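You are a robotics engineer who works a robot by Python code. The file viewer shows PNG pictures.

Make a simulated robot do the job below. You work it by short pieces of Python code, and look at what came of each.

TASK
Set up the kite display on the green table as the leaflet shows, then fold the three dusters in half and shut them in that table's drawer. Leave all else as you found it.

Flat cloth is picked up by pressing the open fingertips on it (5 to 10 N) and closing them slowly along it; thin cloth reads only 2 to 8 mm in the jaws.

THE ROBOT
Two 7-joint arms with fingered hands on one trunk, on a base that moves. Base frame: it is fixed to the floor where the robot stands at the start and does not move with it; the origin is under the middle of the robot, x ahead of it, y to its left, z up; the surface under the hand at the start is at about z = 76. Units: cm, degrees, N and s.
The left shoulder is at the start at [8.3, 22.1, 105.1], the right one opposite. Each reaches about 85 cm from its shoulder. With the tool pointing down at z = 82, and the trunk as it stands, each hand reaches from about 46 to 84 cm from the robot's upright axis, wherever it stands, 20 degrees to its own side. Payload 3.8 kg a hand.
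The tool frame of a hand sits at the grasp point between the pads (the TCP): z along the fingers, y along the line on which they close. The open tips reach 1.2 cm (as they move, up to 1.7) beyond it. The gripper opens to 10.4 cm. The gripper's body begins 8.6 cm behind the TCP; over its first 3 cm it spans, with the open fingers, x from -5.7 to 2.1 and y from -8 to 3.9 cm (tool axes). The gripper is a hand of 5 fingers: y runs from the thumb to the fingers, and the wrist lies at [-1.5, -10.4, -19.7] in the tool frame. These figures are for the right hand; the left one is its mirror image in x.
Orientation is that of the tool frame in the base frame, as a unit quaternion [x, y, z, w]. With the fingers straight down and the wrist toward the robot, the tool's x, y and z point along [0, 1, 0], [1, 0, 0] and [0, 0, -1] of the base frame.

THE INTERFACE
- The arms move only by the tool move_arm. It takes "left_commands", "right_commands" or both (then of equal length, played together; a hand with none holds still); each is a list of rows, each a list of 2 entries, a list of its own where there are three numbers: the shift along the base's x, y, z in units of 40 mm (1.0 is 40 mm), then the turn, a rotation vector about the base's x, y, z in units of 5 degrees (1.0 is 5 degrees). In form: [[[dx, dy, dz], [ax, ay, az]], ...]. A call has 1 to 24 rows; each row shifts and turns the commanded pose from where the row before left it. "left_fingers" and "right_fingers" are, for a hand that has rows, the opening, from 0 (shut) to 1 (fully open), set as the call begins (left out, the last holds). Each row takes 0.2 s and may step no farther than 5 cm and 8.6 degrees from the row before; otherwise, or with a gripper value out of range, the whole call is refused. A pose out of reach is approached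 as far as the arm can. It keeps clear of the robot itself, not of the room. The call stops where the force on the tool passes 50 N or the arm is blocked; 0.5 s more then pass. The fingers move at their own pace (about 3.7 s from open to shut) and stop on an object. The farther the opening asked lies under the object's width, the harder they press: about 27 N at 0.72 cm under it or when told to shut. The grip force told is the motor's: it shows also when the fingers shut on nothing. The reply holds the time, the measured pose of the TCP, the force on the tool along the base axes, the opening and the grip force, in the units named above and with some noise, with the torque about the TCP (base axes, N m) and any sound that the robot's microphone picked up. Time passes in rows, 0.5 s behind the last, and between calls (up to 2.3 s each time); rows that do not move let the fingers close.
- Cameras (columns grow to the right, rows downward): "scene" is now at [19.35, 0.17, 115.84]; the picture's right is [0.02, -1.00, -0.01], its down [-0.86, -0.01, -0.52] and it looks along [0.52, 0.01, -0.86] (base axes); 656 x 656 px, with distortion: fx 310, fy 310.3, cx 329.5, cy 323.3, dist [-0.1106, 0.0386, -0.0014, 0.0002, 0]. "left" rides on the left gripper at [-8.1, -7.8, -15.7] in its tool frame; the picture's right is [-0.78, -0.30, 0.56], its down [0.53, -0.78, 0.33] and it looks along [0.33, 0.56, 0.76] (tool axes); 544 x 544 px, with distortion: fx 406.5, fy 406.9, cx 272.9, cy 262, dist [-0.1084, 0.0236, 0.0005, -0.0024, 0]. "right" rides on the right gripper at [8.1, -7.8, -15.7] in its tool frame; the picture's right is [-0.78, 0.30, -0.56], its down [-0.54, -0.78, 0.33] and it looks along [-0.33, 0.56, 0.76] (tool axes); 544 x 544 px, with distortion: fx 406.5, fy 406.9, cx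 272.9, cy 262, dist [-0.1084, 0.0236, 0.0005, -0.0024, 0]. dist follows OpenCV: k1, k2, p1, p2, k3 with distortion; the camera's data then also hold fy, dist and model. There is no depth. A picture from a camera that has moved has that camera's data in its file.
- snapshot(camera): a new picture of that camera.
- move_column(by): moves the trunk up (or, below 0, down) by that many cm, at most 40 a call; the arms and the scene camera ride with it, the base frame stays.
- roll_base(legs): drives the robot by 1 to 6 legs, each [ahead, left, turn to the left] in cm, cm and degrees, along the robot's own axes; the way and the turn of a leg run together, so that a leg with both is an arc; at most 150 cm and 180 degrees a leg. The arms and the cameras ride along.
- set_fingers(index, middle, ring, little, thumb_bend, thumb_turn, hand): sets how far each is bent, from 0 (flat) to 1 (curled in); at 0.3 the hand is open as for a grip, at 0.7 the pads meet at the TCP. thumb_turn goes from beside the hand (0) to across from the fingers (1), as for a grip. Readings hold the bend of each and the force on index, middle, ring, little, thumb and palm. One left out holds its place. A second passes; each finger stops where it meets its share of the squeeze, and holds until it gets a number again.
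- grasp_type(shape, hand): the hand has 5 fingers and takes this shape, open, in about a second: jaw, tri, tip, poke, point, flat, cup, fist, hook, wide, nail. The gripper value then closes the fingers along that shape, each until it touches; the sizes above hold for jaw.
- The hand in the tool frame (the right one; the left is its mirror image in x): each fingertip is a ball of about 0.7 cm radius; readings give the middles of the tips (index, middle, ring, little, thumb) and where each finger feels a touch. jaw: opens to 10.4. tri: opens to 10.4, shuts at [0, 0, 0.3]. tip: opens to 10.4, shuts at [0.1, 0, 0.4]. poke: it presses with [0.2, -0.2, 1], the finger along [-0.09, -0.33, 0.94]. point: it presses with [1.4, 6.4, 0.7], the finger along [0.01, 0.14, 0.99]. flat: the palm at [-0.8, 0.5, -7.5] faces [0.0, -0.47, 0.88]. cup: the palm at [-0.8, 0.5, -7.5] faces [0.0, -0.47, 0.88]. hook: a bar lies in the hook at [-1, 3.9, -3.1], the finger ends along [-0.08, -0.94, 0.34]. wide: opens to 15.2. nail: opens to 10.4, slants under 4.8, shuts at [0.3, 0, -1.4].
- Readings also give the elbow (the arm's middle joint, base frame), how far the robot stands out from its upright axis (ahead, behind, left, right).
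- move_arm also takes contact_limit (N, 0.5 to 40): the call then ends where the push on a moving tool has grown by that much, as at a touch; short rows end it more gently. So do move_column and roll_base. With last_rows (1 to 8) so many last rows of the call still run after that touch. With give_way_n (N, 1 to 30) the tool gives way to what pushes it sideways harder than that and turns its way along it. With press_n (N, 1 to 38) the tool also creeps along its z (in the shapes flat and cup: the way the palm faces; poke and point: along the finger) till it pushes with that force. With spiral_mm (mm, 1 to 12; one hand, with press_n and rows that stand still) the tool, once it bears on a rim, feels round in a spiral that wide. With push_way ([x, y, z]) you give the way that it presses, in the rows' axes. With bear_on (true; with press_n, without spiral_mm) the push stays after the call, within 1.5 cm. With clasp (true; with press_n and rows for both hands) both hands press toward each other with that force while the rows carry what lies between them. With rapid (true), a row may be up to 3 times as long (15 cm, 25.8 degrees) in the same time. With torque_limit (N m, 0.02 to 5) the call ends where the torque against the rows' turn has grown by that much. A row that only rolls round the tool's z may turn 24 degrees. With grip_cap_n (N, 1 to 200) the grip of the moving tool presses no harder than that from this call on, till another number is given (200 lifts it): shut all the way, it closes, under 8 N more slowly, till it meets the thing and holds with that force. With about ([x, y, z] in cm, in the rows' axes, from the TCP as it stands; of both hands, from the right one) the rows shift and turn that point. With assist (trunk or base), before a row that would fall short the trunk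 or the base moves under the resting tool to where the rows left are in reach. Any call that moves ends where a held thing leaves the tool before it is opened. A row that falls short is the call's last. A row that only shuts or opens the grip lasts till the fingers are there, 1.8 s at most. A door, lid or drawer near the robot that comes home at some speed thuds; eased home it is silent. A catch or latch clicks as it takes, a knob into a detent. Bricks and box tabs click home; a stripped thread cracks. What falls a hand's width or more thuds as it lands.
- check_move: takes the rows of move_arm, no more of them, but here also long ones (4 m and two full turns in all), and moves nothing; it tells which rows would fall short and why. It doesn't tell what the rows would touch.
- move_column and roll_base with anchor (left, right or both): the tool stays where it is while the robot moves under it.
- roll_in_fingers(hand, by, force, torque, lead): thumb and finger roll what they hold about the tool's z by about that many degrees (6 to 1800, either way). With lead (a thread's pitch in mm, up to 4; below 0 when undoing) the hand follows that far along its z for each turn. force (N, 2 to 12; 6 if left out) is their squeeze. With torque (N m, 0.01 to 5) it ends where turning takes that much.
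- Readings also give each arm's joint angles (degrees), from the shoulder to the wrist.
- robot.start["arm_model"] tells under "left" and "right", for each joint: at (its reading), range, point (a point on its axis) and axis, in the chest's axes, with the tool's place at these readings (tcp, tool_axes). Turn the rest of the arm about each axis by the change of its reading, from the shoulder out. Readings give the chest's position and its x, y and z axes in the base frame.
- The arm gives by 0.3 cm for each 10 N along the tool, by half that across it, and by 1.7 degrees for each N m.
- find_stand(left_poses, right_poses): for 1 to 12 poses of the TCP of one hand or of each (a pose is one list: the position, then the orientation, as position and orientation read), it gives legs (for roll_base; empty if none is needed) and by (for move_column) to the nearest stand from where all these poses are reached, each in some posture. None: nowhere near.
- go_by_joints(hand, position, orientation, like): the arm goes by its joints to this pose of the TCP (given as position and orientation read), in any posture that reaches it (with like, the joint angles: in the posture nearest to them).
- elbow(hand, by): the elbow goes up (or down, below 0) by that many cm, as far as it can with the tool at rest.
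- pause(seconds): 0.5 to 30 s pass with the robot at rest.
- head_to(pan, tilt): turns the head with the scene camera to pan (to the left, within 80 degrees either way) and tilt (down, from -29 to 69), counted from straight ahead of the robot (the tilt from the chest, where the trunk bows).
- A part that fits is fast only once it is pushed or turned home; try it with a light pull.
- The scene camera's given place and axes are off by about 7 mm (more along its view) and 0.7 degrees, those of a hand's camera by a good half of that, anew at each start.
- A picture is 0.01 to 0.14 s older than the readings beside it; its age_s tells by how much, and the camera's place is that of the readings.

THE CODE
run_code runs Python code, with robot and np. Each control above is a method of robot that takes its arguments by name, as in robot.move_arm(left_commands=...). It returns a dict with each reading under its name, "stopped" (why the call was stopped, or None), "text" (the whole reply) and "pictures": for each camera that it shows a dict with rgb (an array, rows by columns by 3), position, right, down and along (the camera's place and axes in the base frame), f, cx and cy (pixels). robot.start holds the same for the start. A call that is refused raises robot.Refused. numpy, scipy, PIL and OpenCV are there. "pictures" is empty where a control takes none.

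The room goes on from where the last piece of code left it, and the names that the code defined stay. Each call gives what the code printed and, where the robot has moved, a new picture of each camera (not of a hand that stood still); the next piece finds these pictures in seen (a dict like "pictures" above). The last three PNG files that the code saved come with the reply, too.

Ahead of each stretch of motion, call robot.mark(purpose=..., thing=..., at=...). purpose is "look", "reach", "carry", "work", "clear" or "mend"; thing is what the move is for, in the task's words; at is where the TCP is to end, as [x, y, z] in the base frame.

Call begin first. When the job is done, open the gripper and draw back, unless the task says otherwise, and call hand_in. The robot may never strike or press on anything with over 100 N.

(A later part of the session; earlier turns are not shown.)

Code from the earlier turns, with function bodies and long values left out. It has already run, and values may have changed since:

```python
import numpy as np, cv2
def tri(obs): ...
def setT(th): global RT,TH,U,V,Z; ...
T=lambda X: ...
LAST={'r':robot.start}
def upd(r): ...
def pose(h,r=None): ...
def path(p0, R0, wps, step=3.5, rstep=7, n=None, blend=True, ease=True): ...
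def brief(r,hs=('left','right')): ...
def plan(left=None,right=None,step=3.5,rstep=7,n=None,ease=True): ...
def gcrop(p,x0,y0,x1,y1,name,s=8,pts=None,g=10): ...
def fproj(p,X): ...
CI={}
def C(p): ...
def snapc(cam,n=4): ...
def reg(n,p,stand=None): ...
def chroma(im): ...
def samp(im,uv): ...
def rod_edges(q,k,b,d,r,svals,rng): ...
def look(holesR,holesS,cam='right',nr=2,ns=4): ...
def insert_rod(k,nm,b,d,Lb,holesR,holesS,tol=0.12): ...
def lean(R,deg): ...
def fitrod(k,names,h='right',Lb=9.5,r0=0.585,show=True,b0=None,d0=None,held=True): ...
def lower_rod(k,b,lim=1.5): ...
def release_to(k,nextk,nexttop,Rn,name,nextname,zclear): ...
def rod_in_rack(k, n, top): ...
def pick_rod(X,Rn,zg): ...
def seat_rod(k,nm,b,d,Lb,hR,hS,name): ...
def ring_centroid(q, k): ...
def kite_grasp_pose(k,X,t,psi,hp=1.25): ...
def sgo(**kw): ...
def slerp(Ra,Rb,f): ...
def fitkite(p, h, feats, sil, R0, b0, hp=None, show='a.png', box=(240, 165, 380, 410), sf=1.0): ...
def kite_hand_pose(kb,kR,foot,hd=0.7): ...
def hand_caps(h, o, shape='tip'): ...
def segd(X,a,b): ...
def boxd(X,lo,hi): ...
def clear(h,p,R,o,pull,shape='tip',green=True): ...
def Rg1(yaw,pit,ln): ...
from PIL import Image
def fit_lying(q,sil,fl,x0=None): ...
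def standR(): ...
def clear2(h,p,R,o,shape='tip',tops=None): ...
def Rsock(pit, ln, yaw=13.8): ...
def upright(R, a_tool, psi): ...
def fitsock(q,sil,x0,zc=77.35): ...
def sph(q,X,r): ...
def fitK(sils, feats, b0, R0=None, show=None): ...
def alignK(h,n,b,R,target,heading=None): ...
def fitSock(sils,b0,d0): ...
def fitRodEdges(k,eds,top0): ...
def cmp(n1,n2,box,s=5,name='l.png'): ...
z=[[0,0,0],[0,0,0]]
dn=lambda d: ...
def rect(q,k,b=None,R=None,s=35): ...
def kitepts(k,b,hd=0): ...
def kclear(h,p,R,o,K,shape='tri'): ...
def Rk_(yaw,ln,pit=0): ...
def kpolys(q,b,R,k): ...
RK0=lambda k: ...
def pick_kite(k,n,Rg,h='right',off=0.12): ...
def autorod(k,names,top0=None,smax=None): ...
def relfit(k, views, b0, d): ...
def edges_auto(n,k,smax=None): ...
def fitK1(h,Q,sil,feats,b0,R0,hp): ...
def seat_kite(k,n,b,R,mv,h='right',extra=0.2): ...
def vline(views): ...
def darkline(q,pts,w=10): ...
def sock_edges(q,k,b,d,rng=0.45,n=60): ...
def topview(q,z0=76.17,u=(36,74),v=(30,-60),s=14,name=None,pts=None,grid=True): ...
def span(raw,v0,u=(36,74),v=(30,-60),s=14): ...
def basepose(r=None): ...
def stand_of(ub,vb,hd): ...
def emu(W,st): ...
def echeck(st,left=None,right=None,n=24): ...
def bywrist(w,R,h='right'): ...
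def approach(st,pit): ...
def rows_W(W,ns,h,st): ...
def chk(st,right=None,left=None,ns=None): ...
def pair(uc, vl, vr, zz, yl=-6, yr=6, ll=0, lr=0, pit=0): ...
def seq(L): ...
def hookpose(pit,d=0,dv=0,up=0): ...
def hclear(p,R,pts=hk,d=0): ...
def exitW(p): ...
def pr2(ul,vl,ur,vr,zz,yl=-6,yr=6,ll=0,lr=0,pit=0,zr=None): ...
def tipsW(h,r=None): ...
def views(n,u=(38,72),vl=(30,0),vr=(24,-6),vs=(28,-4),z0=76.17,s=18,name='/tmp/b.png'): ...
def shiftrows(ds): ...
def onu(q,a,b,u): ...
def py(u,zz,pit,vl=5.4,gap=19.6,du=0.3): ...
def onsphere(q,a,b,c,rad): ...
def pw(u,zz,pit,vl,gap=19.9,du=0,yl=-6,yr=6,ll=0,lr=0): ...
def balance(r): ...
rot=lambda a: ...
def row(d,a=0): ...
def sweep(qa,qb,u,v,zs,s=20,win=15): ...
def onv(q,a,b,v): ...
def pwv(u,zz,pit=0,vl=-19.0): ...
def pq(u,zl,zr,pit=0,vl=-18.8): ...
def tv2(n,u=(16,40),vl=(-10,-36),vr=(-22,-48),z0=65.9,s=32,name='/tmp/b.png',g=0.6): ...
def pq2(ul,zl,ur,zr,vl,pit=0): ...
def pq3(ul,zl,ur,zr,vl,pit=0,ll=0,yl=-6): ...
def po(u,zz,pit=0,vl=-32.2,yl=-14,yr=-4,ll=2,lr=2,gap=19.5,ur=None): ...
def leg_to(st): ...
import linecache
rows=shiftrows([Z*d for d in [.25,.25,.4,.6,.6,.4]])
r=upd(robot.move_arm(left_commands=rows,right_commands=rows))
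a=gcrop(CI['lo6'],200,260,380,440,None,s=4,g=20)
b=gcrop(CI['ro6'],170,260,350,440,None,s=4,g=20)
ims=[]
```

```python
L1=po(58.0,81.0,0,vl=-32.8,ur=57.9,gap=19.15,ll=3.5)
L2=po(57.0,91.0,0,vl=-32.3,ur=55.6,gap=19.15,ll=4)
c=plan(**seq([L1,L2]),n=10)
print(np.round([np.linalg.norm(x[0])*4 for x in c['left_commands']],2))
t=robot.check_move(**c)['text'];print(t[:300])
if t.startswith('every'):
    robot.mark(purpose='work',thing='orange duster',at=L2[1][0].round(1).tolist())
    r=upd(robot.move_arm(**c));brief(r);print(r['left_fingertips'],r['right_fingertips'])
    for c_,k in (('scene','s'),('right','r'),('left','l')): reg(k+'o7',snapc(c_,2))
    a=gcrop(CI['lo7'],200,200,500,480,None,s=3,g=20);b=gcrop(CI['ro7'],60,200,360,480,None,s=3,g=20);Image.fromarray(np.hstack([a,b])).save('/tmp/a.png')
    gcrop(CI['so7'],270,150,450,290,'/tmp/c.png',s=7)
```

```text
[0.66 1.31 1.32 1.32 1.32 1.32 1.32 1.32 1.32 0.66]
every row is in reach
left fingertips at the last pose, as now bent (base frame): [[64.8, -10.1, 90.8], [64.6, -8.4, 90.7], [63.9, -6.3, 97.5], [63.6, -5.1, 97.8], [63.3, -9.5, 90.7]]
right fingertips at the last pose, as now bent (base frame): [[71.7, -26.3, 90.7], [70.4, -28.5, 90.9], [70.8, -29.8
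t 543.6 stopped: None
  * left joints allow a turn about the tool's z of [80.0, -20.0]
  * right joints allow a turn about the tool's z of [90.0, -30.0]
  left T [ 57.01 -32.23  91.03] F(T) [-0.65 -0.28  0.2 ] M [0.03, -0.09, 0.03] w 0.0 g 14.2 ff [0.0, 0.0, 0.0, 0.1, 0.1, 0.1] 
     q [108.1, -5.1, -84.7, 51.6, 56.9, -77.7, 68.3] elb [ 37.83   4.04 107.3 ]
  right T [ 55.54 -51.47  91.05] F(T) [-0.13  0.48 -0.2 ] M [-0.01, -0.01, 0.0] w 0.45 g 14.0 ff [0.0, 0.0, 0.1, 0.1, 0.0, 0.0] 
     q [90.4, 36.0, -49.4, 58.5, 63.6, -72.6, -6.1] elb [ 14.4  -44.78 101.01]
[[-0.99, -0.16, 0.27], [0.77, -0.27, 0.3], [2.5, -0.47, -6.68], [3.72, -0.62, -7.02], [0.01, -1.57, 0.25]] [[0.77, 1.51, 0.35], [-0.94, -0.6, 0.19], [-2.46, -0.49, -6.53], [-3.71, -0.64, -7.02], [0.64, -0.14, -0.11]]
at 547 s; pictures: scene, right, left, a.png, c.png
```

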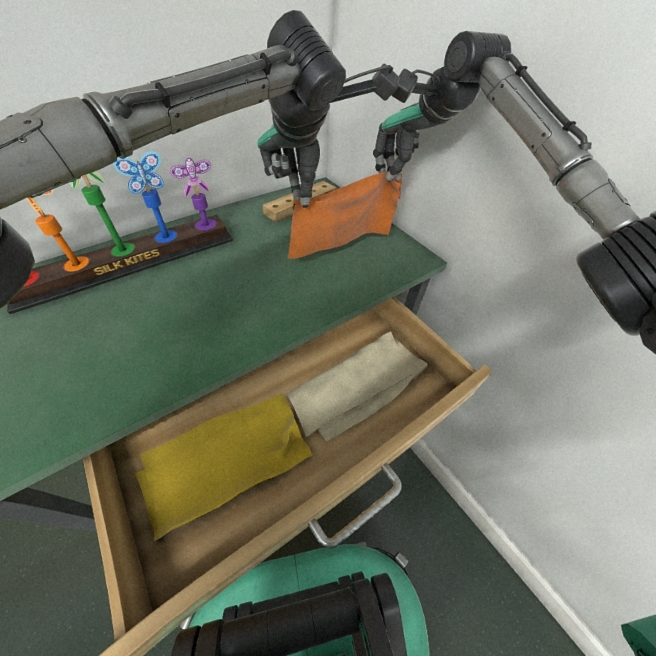

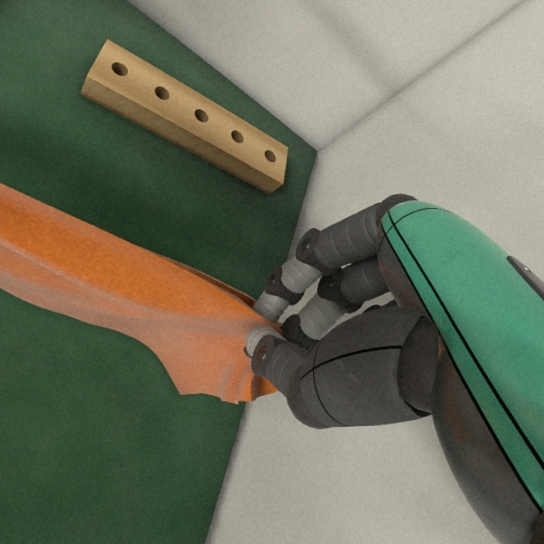

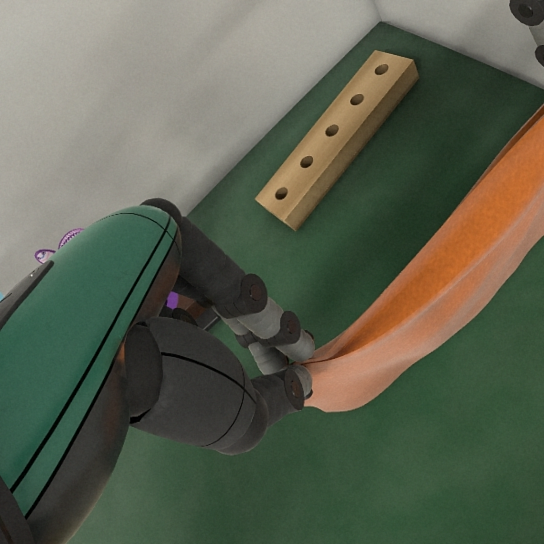

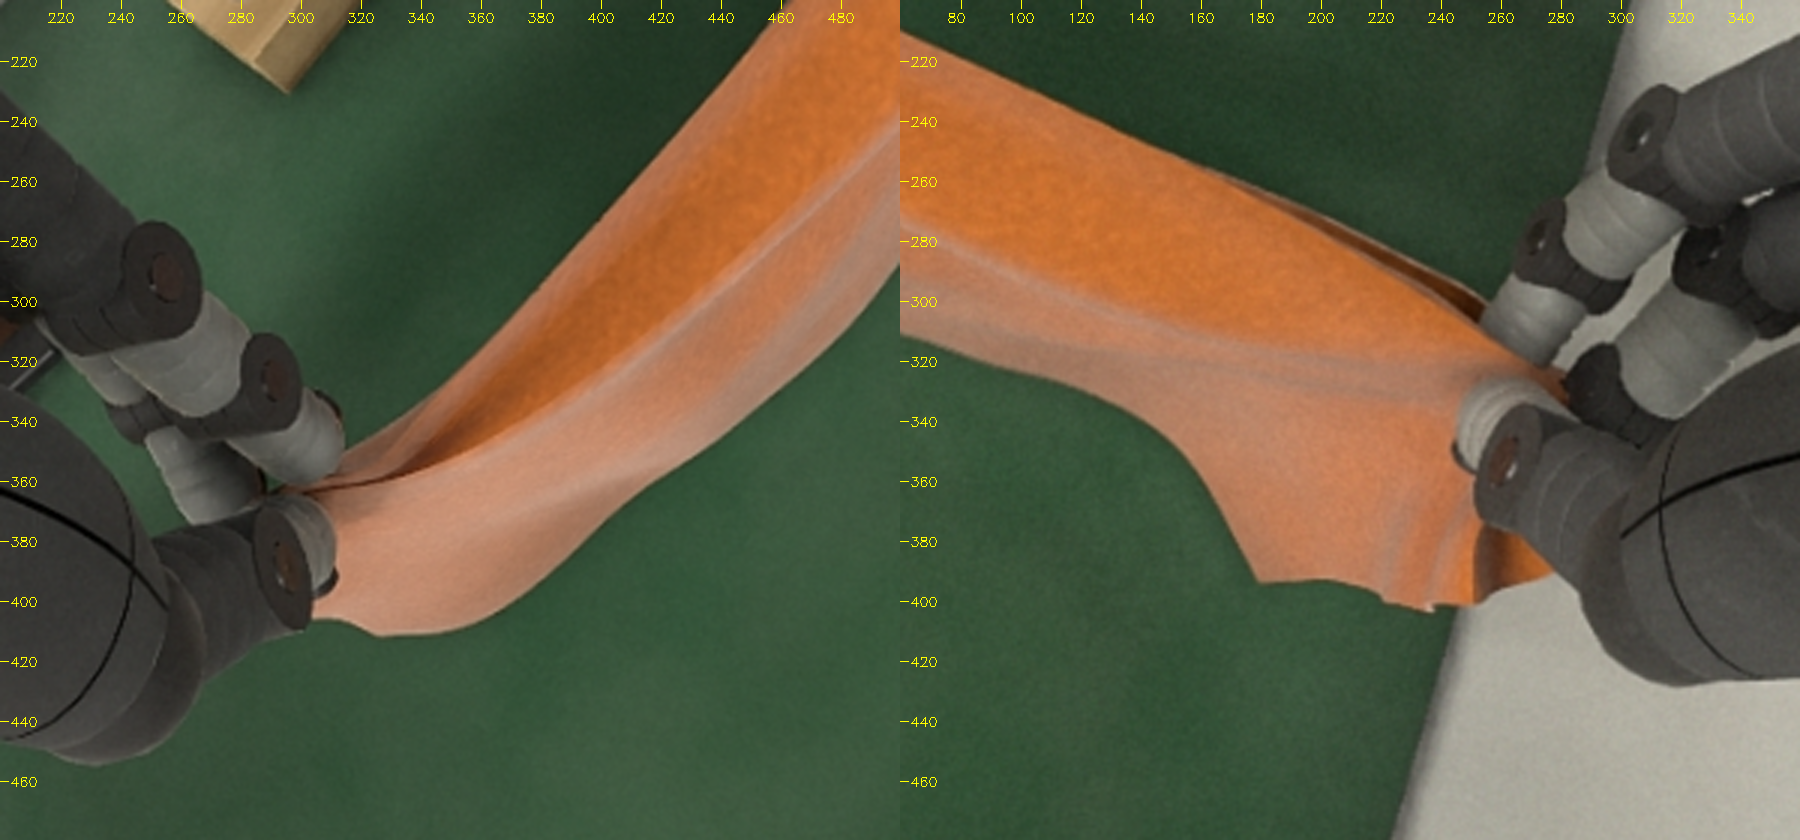

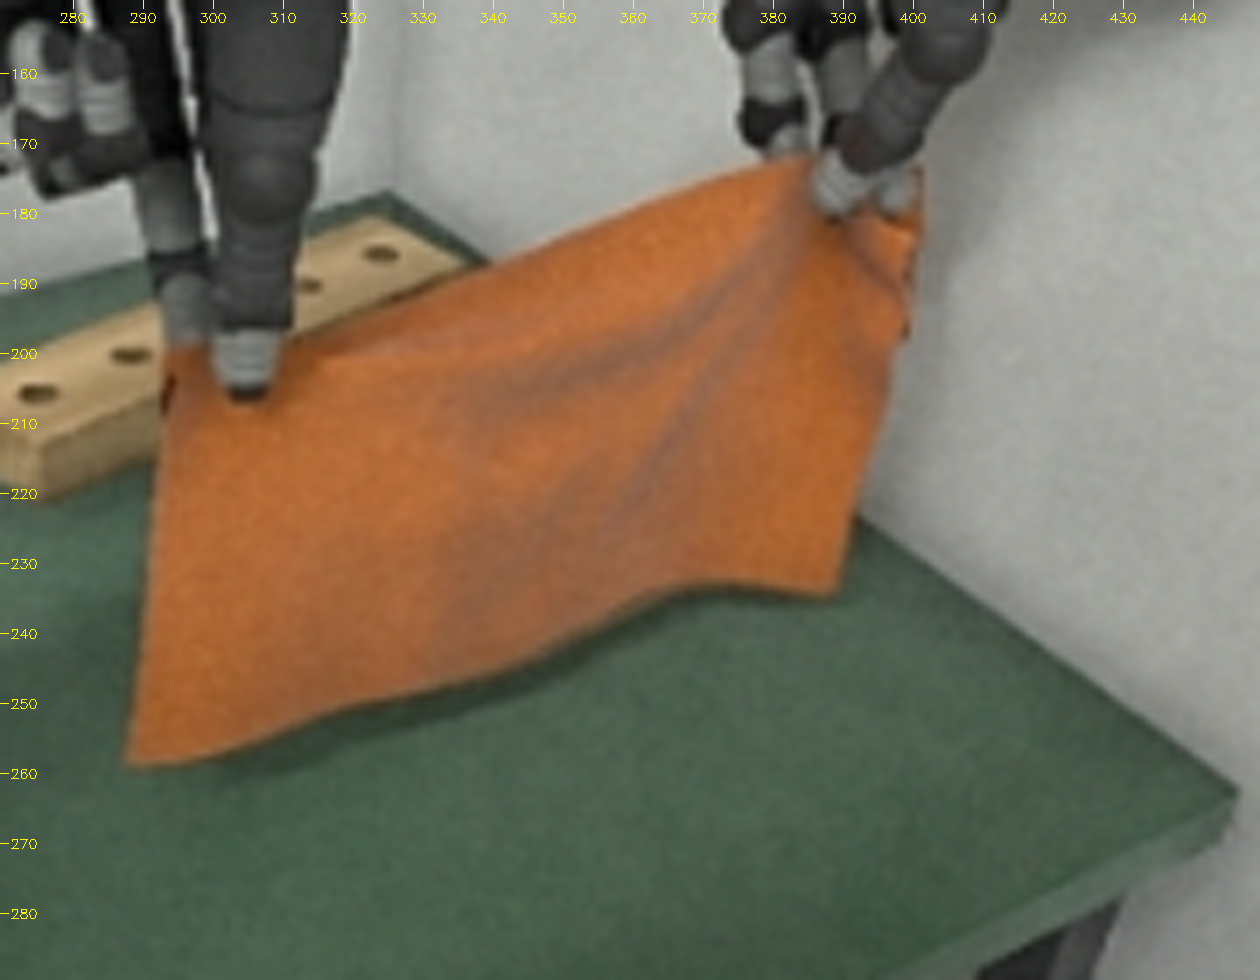

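```python
S,Lc,Rc_=CI['so7'],CI['lo7'],CI['ro7']
X,e=tri([(S,288,259),(Lc,326,411)]);print('near left',T(X).round(1),e.round(2))
X,e=tri([(S,389,234),(Rc_,179,393)]);print('near right',T(X).round(1),e.round(2))
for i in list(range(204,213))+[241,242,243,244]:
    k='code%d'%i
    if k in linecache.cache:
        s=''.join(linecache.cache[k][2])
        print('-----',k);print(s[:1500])
```

```text
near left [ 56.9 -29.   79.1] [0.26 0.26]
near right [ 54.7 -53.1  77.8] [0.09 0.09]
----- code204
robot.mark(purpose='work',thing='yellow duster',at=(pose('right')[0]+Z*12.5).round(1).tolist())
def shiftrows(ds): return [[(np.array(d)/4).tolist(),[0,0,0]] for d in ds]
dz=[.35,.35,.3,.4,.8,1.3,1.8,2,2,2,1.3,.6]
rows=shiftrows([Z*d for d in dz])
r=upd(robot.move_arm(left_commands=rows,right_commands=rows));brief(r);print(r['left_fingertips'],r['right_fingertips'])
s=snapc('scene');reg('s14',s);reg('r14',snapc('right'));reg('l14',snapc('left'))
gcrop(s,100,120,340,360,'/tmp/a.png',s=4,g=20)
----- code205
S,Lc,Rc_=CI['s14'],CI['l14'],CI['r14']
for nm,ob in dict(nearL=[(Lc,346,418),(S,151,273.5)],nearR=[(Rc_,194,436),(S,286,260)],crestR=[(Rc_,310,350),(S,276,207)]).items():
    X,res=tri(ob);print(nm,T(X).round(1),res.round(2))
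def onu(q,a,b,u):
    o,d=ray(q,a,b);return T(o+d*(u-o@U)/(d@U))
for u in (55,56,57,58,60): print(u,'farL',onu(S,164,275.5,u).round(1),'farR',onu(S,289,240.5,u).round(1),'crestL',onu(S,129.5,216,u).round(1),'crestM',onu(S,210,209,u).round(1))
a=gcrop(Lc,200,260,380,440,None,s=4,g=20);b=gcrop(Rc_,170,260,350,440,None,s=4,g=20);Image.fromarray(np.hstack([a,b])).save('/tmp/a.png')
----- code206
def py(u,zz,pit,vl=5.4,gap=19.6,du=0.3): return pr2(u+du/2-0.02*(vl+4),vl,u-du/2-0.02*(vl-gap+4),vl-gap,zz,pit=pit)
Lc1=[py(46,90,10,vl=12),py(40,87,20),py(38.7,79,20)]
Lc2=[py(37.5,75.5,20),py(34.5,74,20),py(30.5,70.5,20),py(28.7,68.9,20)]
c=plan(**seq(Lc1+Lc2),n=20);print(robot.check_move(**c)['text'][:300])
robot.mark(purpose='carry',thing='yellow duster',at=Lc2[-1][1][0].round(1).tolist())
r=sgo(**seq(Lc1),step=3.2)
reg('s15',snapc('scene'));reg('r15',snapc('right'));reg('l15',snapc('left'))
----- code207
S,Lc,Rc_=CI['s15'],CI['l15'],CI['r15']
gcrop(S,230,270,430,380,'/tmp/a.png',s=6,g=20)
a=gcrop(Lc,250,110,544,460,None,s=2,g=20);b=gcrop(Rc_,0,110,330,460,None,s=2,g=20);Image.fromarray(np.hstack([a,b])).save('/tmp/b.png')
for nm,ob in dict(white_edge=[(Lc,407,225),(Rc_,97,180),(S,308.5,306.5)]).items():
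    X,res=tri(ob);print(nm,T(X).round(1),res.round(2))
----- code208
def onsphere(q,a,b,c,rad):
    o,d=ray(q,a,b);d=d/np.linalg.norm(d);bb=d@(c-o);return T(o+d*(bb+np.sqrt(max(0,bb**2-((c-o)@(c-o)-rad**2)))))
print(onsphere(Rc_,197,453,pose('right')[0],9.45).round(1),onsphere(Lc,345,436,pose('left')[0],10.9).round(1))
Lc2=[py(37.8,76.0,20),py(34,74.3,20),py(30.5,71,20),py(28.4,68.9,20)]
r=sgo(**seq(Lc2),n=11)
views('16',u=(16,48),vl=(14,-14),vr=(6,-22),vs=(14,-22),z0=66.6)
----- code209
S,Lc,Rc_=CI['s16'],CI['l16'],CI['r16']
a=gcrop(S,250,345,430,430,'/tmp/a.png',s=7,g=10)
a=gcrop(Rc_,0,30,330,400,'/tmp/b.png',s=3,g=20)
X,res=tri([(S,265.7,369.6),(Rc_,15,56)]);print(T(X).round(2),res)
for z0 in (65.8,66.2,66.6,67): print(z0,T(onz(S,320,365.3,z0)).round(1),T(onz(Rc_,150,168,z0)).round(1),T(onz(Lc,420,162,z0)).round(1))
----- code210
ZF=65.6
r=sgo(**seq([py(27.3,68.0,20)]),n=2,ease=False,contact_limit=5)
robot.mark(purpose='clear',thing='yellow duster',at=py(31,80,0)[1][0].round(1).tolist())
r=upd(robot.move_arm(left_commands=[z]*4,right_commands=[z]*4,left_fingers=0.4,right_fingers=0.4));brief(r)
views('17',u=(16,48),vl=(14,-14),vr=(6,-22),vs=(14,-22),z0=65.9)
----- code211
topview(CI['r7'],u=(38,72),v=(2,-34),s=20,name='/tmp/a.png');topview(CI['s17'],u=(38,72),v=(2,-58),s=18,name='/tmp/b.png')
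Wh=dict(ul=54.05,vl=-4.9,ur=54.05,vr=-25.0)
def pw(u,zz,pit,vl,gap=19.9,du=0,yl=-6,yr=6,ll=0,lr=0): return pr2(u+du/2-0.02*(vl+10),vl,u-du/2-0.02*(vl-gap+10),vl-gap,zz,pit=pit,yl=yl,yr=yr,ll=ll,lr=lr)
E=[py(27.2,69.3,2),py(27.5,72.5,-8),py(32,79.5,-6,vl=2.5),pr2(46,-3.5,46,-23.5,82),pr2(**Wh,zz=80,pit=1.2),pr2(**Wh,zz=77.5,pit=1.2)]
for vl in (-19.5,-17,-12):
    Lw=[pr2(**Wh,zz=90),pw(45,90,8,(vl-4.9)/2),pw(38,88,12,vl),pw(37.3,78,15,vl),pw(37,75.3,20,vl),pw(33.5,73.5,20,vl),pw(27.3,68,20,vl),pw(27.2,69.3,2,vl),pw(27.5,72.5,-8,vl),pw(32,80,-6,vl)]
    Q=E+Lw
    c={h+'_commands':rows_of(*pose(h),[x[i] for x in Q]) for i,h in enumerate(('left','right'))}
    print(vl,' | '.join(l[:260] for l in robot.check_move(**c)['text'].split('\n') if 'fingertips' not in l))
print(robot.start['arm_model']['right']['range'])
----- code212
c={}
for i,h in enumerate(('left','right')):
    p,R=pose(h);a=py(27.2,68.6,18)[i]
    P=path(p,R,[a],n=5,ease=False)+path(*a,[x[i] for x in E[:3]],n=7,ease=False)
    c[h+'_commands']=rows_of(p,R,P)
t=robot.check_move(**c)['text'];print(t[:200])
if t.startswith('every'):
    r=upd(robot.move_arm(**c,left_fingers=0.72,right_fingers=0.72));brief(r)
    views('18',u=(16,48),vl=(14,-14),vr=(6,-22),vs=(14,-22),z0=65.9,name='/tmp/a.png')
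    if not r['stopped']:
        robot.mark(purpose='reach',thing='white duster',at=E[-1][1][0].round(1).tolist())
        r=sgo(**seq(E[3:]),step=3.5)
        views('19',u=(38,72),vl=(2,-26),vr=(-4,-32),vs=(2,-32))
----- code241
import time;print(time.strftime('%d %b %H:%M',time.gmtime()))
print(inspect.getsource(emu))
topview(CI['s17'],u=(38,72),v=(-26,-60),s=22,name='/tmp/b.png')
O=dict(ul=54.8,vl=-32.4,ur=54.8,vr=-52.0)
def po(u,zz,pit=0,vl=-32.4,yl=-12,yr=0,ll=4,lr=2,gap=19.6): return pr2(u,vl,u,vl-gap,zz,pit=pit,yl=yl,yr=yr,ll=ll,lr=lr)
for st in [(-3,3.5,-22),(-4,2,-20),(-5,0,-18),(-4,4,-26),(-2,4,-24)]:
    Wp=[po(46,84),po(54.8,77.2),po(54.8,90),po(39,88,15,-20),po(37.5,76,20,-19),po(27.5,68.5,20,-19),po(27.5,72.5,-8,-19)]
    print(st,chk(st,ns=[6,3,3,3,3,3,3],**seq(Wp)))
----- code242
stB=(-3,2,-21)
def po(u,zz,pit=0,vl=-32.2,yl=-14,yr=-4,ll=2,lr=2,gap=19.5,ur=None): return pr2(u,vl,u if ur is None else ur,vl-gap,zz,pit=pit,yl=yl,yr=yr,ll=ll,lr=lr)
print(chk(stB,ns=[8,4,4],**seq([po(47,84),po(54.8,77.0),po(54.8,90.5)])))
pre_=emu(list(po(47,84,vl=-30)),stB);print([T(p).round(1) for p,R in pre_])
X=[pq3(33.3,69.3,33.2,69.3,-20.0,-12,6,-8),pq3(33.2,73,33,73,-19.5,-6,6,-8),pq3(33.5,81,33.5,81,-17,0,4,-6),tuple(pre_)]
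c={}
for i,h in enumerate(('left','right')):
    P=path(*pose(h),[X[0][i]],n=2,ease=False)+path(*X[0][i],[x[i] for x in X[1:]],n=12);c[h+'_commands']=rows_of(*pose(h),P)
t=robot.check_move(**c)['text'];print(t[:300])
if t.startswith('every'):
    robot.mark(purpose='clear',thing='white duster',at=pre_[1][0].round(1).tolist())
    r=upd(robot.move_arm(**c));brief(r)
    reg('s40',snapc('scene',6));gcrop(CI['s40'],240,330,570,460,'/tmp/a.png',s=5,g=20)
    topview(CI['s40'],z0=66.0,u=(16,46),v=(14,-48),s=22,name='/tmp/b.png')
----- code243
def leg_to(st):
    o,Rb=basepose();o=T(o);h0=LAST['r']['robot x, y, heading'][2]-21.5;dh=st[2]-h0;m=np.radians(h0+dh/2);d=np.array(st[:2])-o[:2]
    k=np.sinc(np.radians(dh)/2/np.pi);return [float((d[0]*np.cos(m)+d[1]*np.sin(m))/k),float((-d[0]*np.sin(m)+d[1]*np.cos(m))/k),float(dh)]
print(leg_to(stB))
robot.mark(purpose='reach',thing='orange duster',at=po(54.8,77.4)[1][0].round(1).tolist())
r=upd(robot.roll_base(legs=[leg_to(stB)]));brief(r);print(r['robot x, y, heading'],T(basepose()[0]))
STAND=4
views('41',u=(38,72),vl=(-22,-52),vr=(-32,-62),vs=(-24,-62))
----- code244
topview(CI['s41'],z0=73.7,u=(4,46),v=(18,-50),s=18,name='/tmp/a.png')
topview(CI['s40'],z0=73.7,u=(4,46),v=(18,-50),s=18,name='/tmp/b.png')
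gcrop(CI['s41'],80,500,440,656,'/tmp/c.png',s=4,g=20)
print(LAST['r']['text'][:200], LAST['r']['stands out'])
at 547 s; pictures: none, as the robot has not moved
```

```python
reg('so8',snapc('scene',12))
im=gcrop(CI['so8'],275,320,440,450,None,s=9,g=20).astype(float)/255
Image.fromarray((np.clip((im-0.15)*1.6,0,1)*255).astype(np.uint8)).save('/tmp/a.png')
topview(CI['so8'],z0=66.0,u=(18,48),v=(14,-48),s=24,name='/tmp/b.png')
tv2('39',u=(18,42),name='/tmp/c.png')
```

```text
at 547 s; pictures: a.png, b.png, c.png
```

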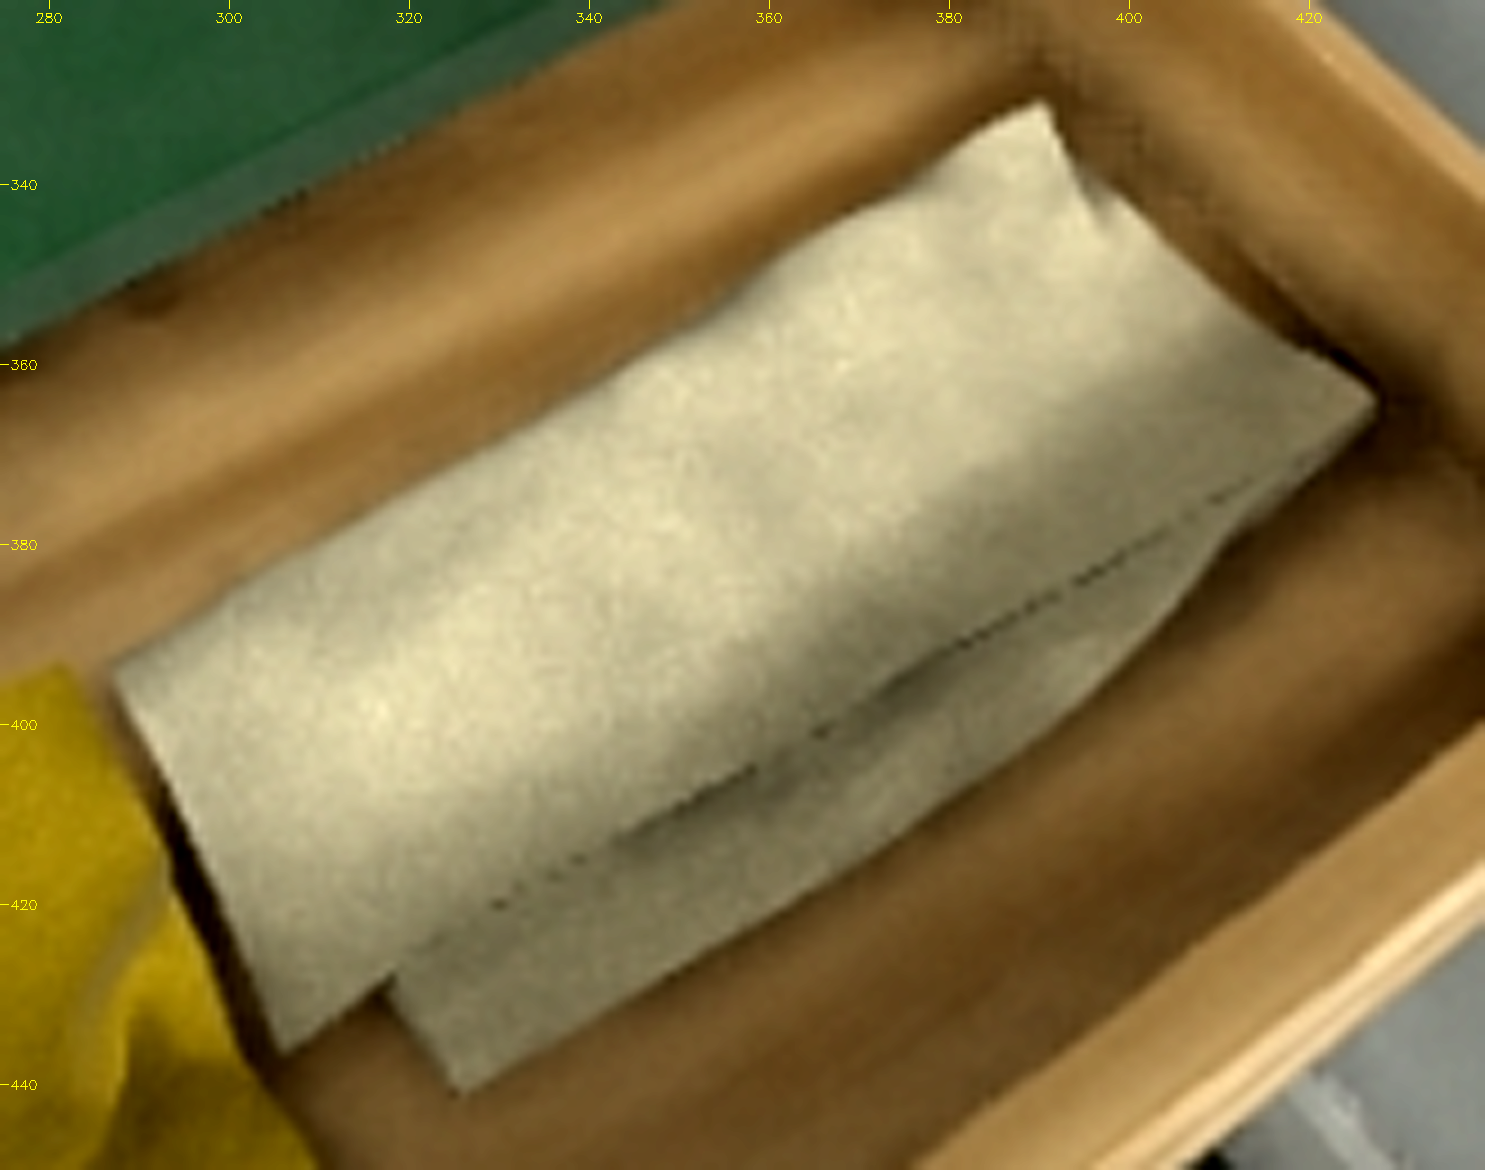

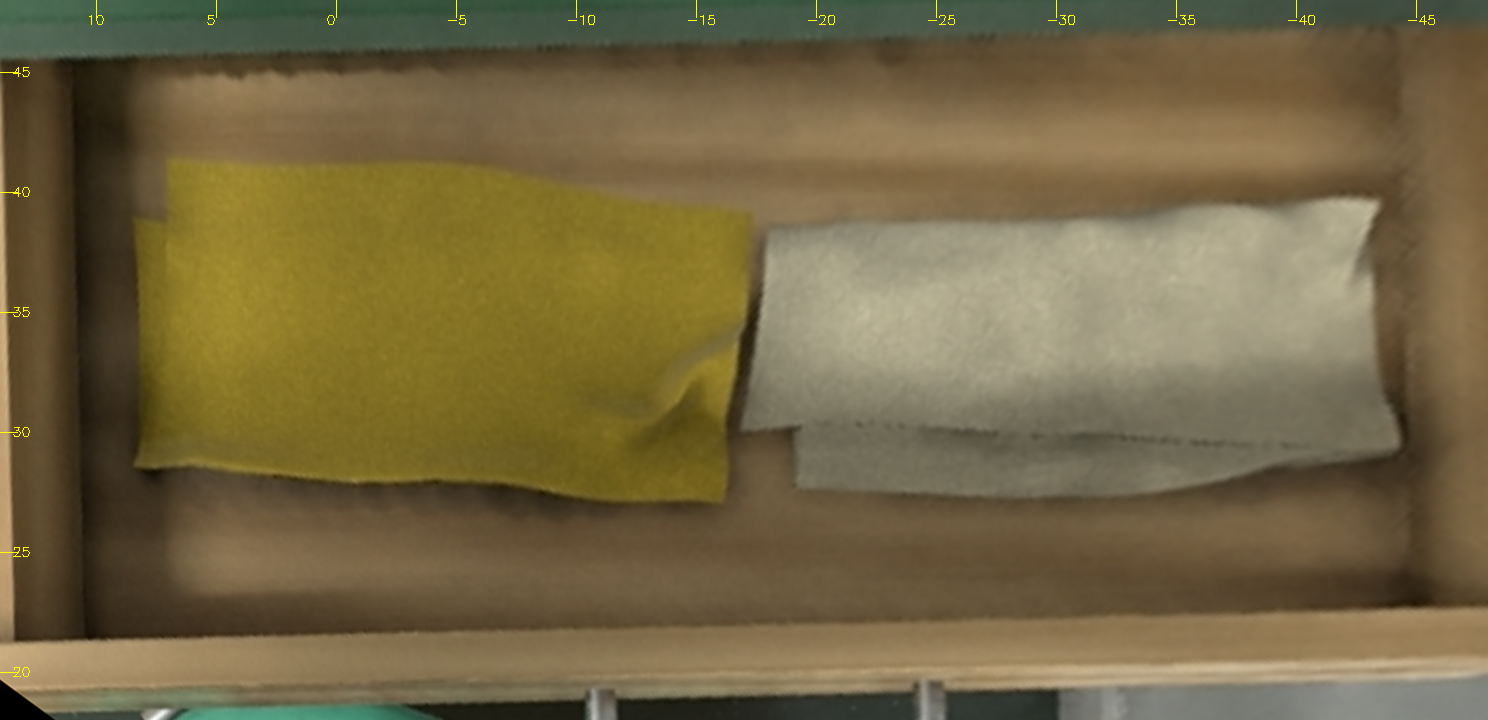

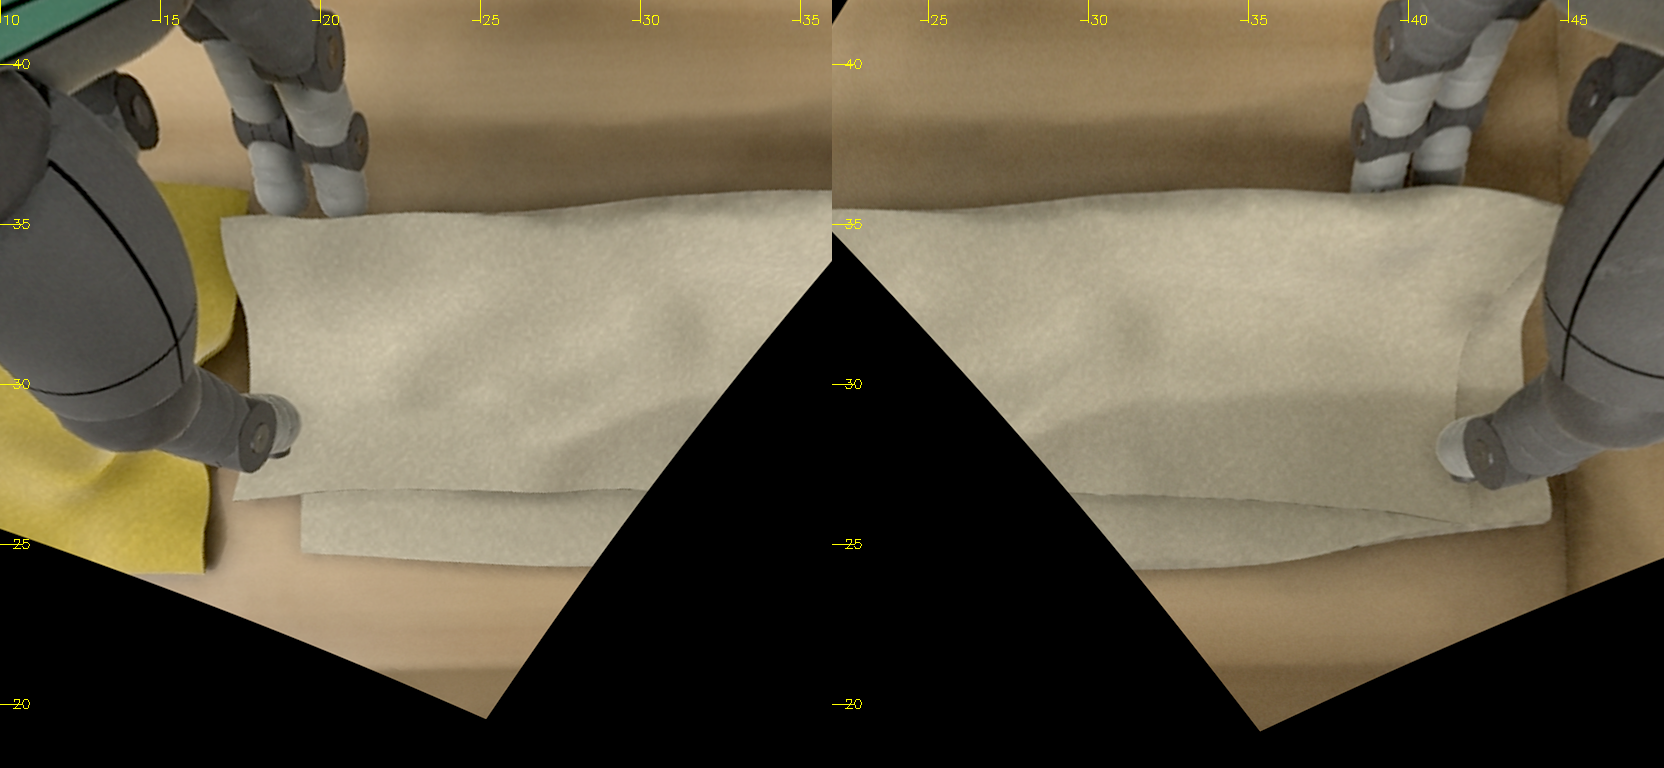

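```python
stA=(-12.7,5.9,1.5)
def pz(uc,zz,pit,vl=6.2,gap=19.15,yl=-5,yr=5,ll=1,lr=-1,dz=0):
    return pr2(uc+0.9-0.02*(vl+4),vl,uc-0.6-0.02*(vl-gap+4),vl-gap,zz,pit=pit,yl=yl,yr=yr,ll=ll,lr=lr,zr=zz+dz)
top=pz(41,90,3)
LAY=[pz(39,85,6),pz(38.6,80.3,8),pz(38.2,78.6,9),pz(35.8,76.6,10),pz(32.8,74,10),pz(30.3,71,10),pz(29,68.9,10)]
print(chk(stA,ns=[8,2,2,1,1,1,1,1],**seq([top]+LAY)))
pre_=emu(list(top),stA);print([T(p).round(1) for p,R in pre_])
c=plan(left=[pre_[0]],right=[pre_[1]],step=3.0);print(len(c['left_commands']),robot.check_move(**c)['text'][:200])
# spacing along the way
Pl=path(*pose('left'),[pre_[0]],n=9);Pr=path(*pose('right'),[pre_[1]],n=9)
print([round(float(np.linalg.norm((a[0]+a[1]@[0,-.9,0])-(b[0]+b[1]@[0,.6,0]))),2) for a,b in [(pose('left'),pose('right'))]+list(zip(Pl,Pr))])
print(leg_to(stA))
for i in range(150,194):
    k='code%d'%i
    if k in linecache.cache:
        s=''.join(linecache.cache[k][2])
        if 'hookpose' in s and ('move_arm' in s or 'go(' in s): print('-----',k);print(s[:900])
```

```text
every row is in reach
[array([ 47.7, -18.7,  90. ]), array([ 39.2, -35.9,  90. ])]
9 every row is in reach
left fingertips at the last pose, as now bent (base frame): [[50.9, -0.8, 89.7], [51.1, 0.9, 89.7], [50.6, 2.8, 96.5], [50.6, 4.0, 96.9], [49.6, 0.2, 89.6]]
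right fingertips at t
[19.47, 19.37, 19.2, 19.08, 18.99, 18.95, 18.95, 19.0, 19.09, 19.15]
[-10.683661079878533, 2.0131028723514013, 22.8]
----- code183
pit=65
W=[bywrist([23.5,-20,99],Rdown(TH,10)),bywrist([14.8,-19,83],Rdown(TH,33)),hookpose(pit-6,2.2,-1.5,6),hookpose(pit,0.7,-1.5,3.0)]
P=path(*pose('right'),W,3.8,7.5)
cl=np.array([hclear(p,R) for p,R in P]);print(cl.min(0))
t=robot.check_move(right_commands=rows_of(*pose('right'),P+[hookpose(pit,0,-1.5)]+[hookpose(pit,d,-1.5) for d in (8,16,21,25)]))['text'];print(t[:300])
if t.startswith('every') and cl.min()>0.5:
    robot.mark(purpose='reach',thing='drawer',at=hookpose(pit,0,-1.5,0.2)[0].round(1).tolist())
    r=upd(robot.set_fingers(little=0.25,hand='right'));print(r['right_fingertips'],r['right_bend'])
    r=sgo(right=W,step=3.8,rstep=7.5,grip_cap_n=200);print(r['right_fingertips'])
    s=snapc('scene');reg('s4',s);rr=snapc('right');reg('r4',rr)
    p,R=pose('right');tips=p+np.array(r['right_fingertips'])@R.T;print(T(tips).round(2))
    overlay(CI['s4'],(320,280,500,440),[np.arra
at 547 s; pictures: scene
```

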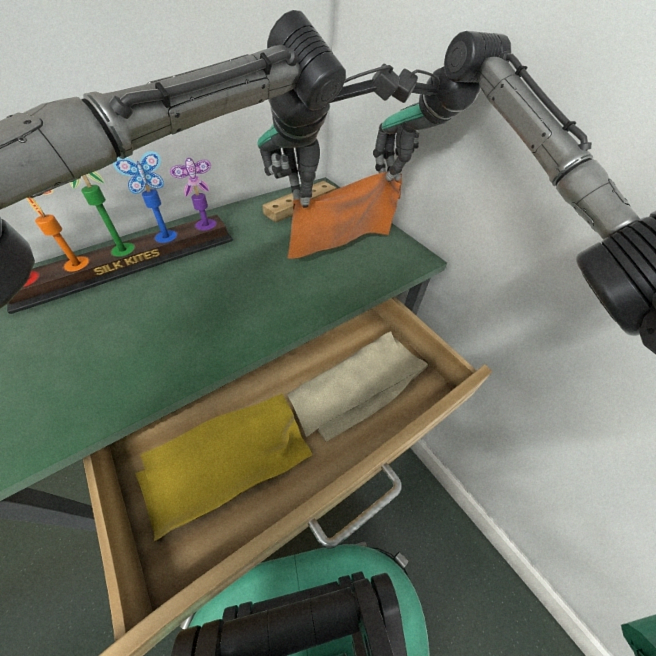

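```python
top=pz(40.5,90.5,3);pre_=emu(list(top),stA)
robot.mark(purpose='carry',thing='orange duster',at=LAY[-1][1][0].round(1).tolist())
r=sgo(left=[pre_[0]],right=[pre_[1]],step=3.0)
if r is not None and not r['stopped']:
    r=upd(robot.roll_base(legs=[leg_to(stA)]));brief(r);print(r['robot x, y, heading'],T(basepose()[0]))
    STAND=5
    for c_,k in (('scene','s'),('right','r'),('left','l')): reg(k+'o9',snapc(c_,3))
    topview(CI['so9'],z0=66.0,u=(14,48),v=(16,-48),s=22,name='/tmp/b.png')
```

```text
t 549.2 stopped: None
  * left joints allow a turn about the tool's z of [210.0, -130.0]
  * right joints allow a turn about the tool's z of [140.0, -210.0]
  left T [ 47.21 -18.53  90.46] F(T) [-0.61 -0.19 -0.2 ] M [0.0, -0.09, 0.03] w 0.0 g 14.4 ff [0.0, 0.0, 0.0, 0.0, 0.0, 0.1] 
     q [106.3, 29.3, -84.4, 110.8, 55.0, -84.7, 77.1] elb [ 42.37  20.81 106.3 ]
  right T [ 38.69 -35.79  90.46] F(T) [ 0.09 -0.04  0.1 ] M [0.05, 0.04, 0.04] w 0.45 g 13.9 ff [0.0, 0.1, 0.0, 0.0, 0.0, 0.0] 
     q [72.9, 64.4, -47.2, 127.1, 56.9, -82.3, 49.7] elb [  0.25 -50.08  99.29]
t 551.4 stopped: None
  left T [40.92  6.27 90.51] F(T) [-0.56 -0.32  0.  ] M [0.05, -0.06, 0.02] w 0.0 g 14.2 ff [0.0, 0.0, 0.0, 0.0, 0.0, 0.0] 
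     q [106.3, 29.2, -84.4, 110.8, 55.1, -84.8, 77.1] elb [ 21.28  40.65 106.31]
  right T [ 39.85 -12.89  90.54] F(T) [-0.26  0.43 -0.1 ] M [-0.02, -0.02, -0.03] w 0.44 g 13.8 ff [0.1, 0.0, 0.0, 0.0, 0.1, 0.1] 
     q [73.0, 64.3, -47.2, 126.9, 57.1, -82.3, 49.6] elb [ 10.06 -41.04  99.3 ]
[-13.93, 0.77, 23.0] [-12.68   5.82   0.  ]
at 554 s; pictures: scene, right, left, b.png
```

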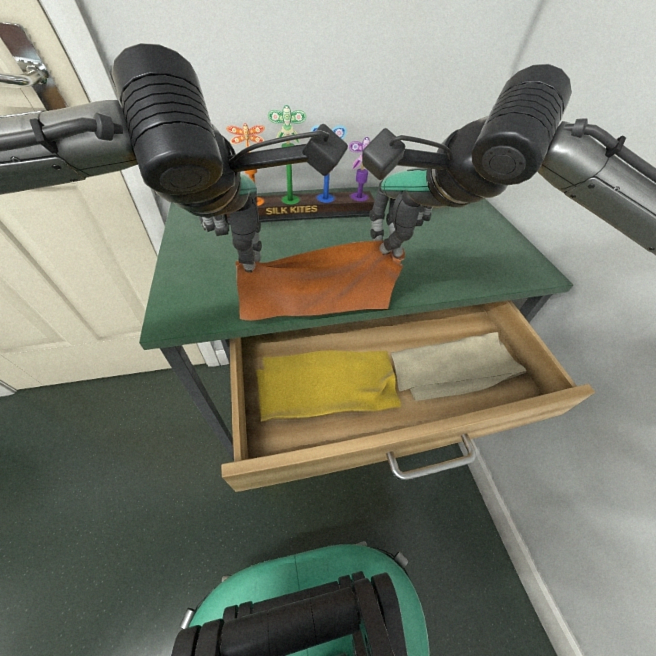

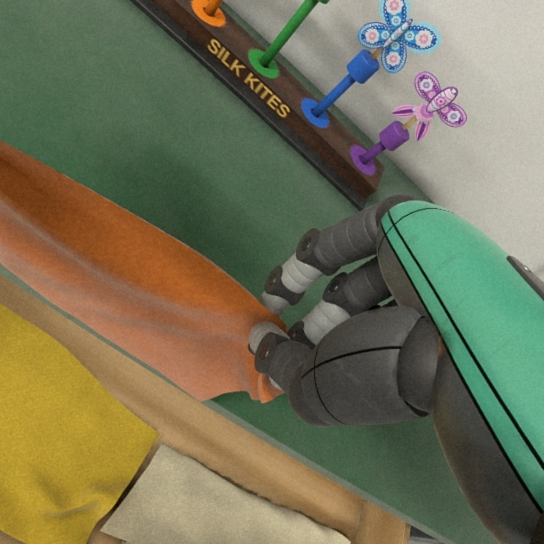

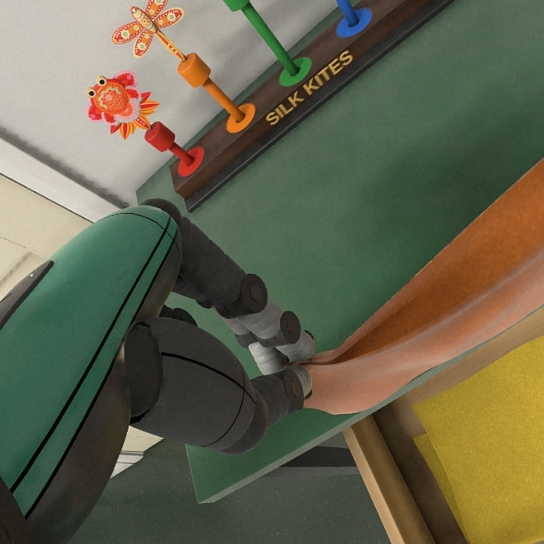

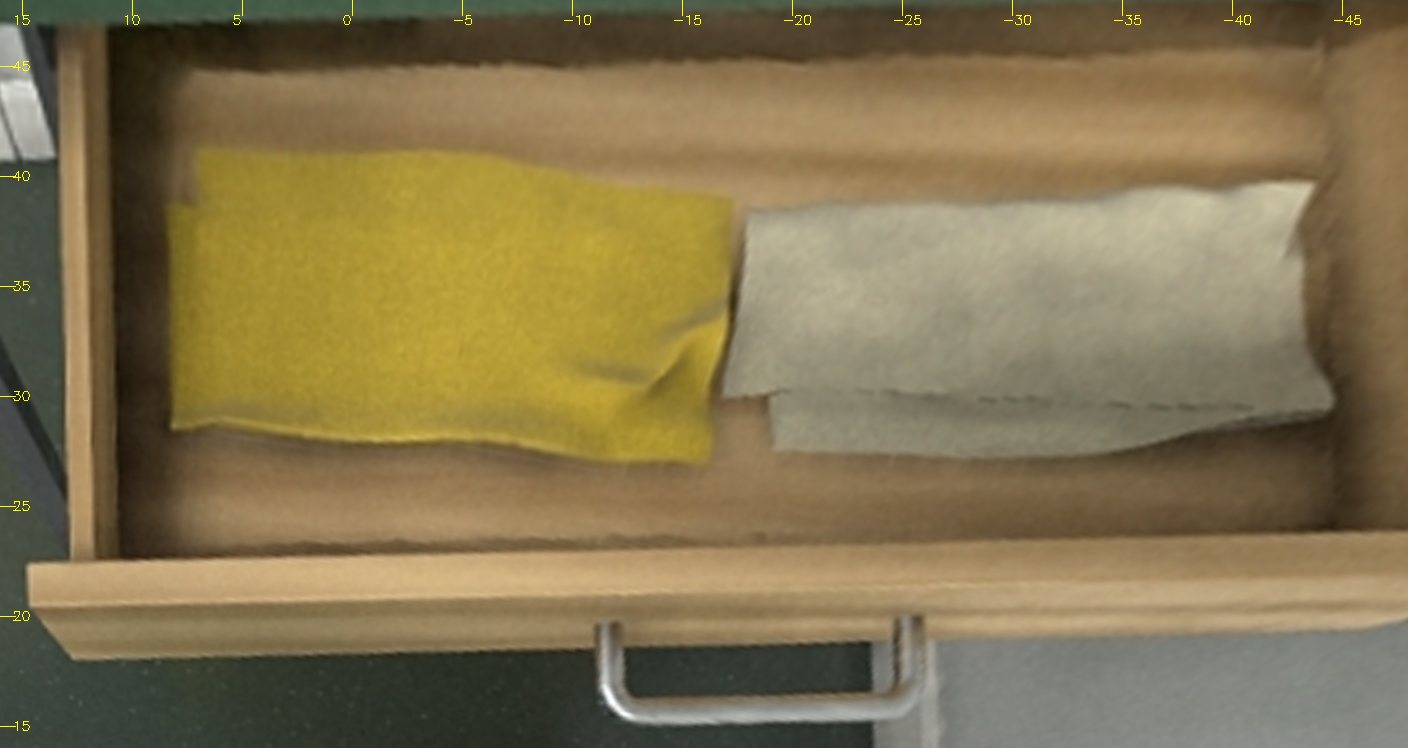

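```python
r=sgo(**seq([pz(38.4,88.5,5),pz(38.0,85,6),pz(38.2,80.6,8)]),n=7)
for c_,k in (('scene','s'),('right','r'),('left','l')): reg(k+'o10',snapc(c_,3))
gcrop(CI['so10'],230,260,430,430,'/tmp/a.png',s=6,g=20)
a=gcrop(CI['lo10'],250,110,544,460,None,s=2,g=20);b=gcrop(CI['ro10'],0,110,330,460,None,s=2,g=20);Image.fromarray(np.hstack([a,b])).save('/tmp/b.png')
```

```text
t 555.5 stopped: None
  * left joints allow a turn about the tool's z of [230.0, -100.0]
  * right joints allow a turn about the tool's z of [110.0, -220.0]
  left T [39.    6.13 80.56] F(T) [-0.76 -0.02  0.  ] M [-0.01, -0.1, 0.02] w 0.0 g 14.0 ff [0.0, 0.0, 0.0, 0.0, 0.0, 0.0] 
     q [97.8, 30.7, -94.6, 117.4, 35.9, -80.3, 88.0] elb [ 20.86  41.22 101.69]
  right T [ 37.84 -13.03  80.47] F(T) [-0.11  0.26  0.3 ] M [-0.03, 0.03, 0.01] w 0.53 g 13.7 ff [0.0, 0.0, 0.0, 0.0, 0.1, 0.0] 
     q [56.7, 72.1, -53.1, 134.0, 36.6, -65.5, 60.1] elb [  5.52 -42.79  97.98]
at 556 s; pictures: scene, right, left, a.png, b.png
```

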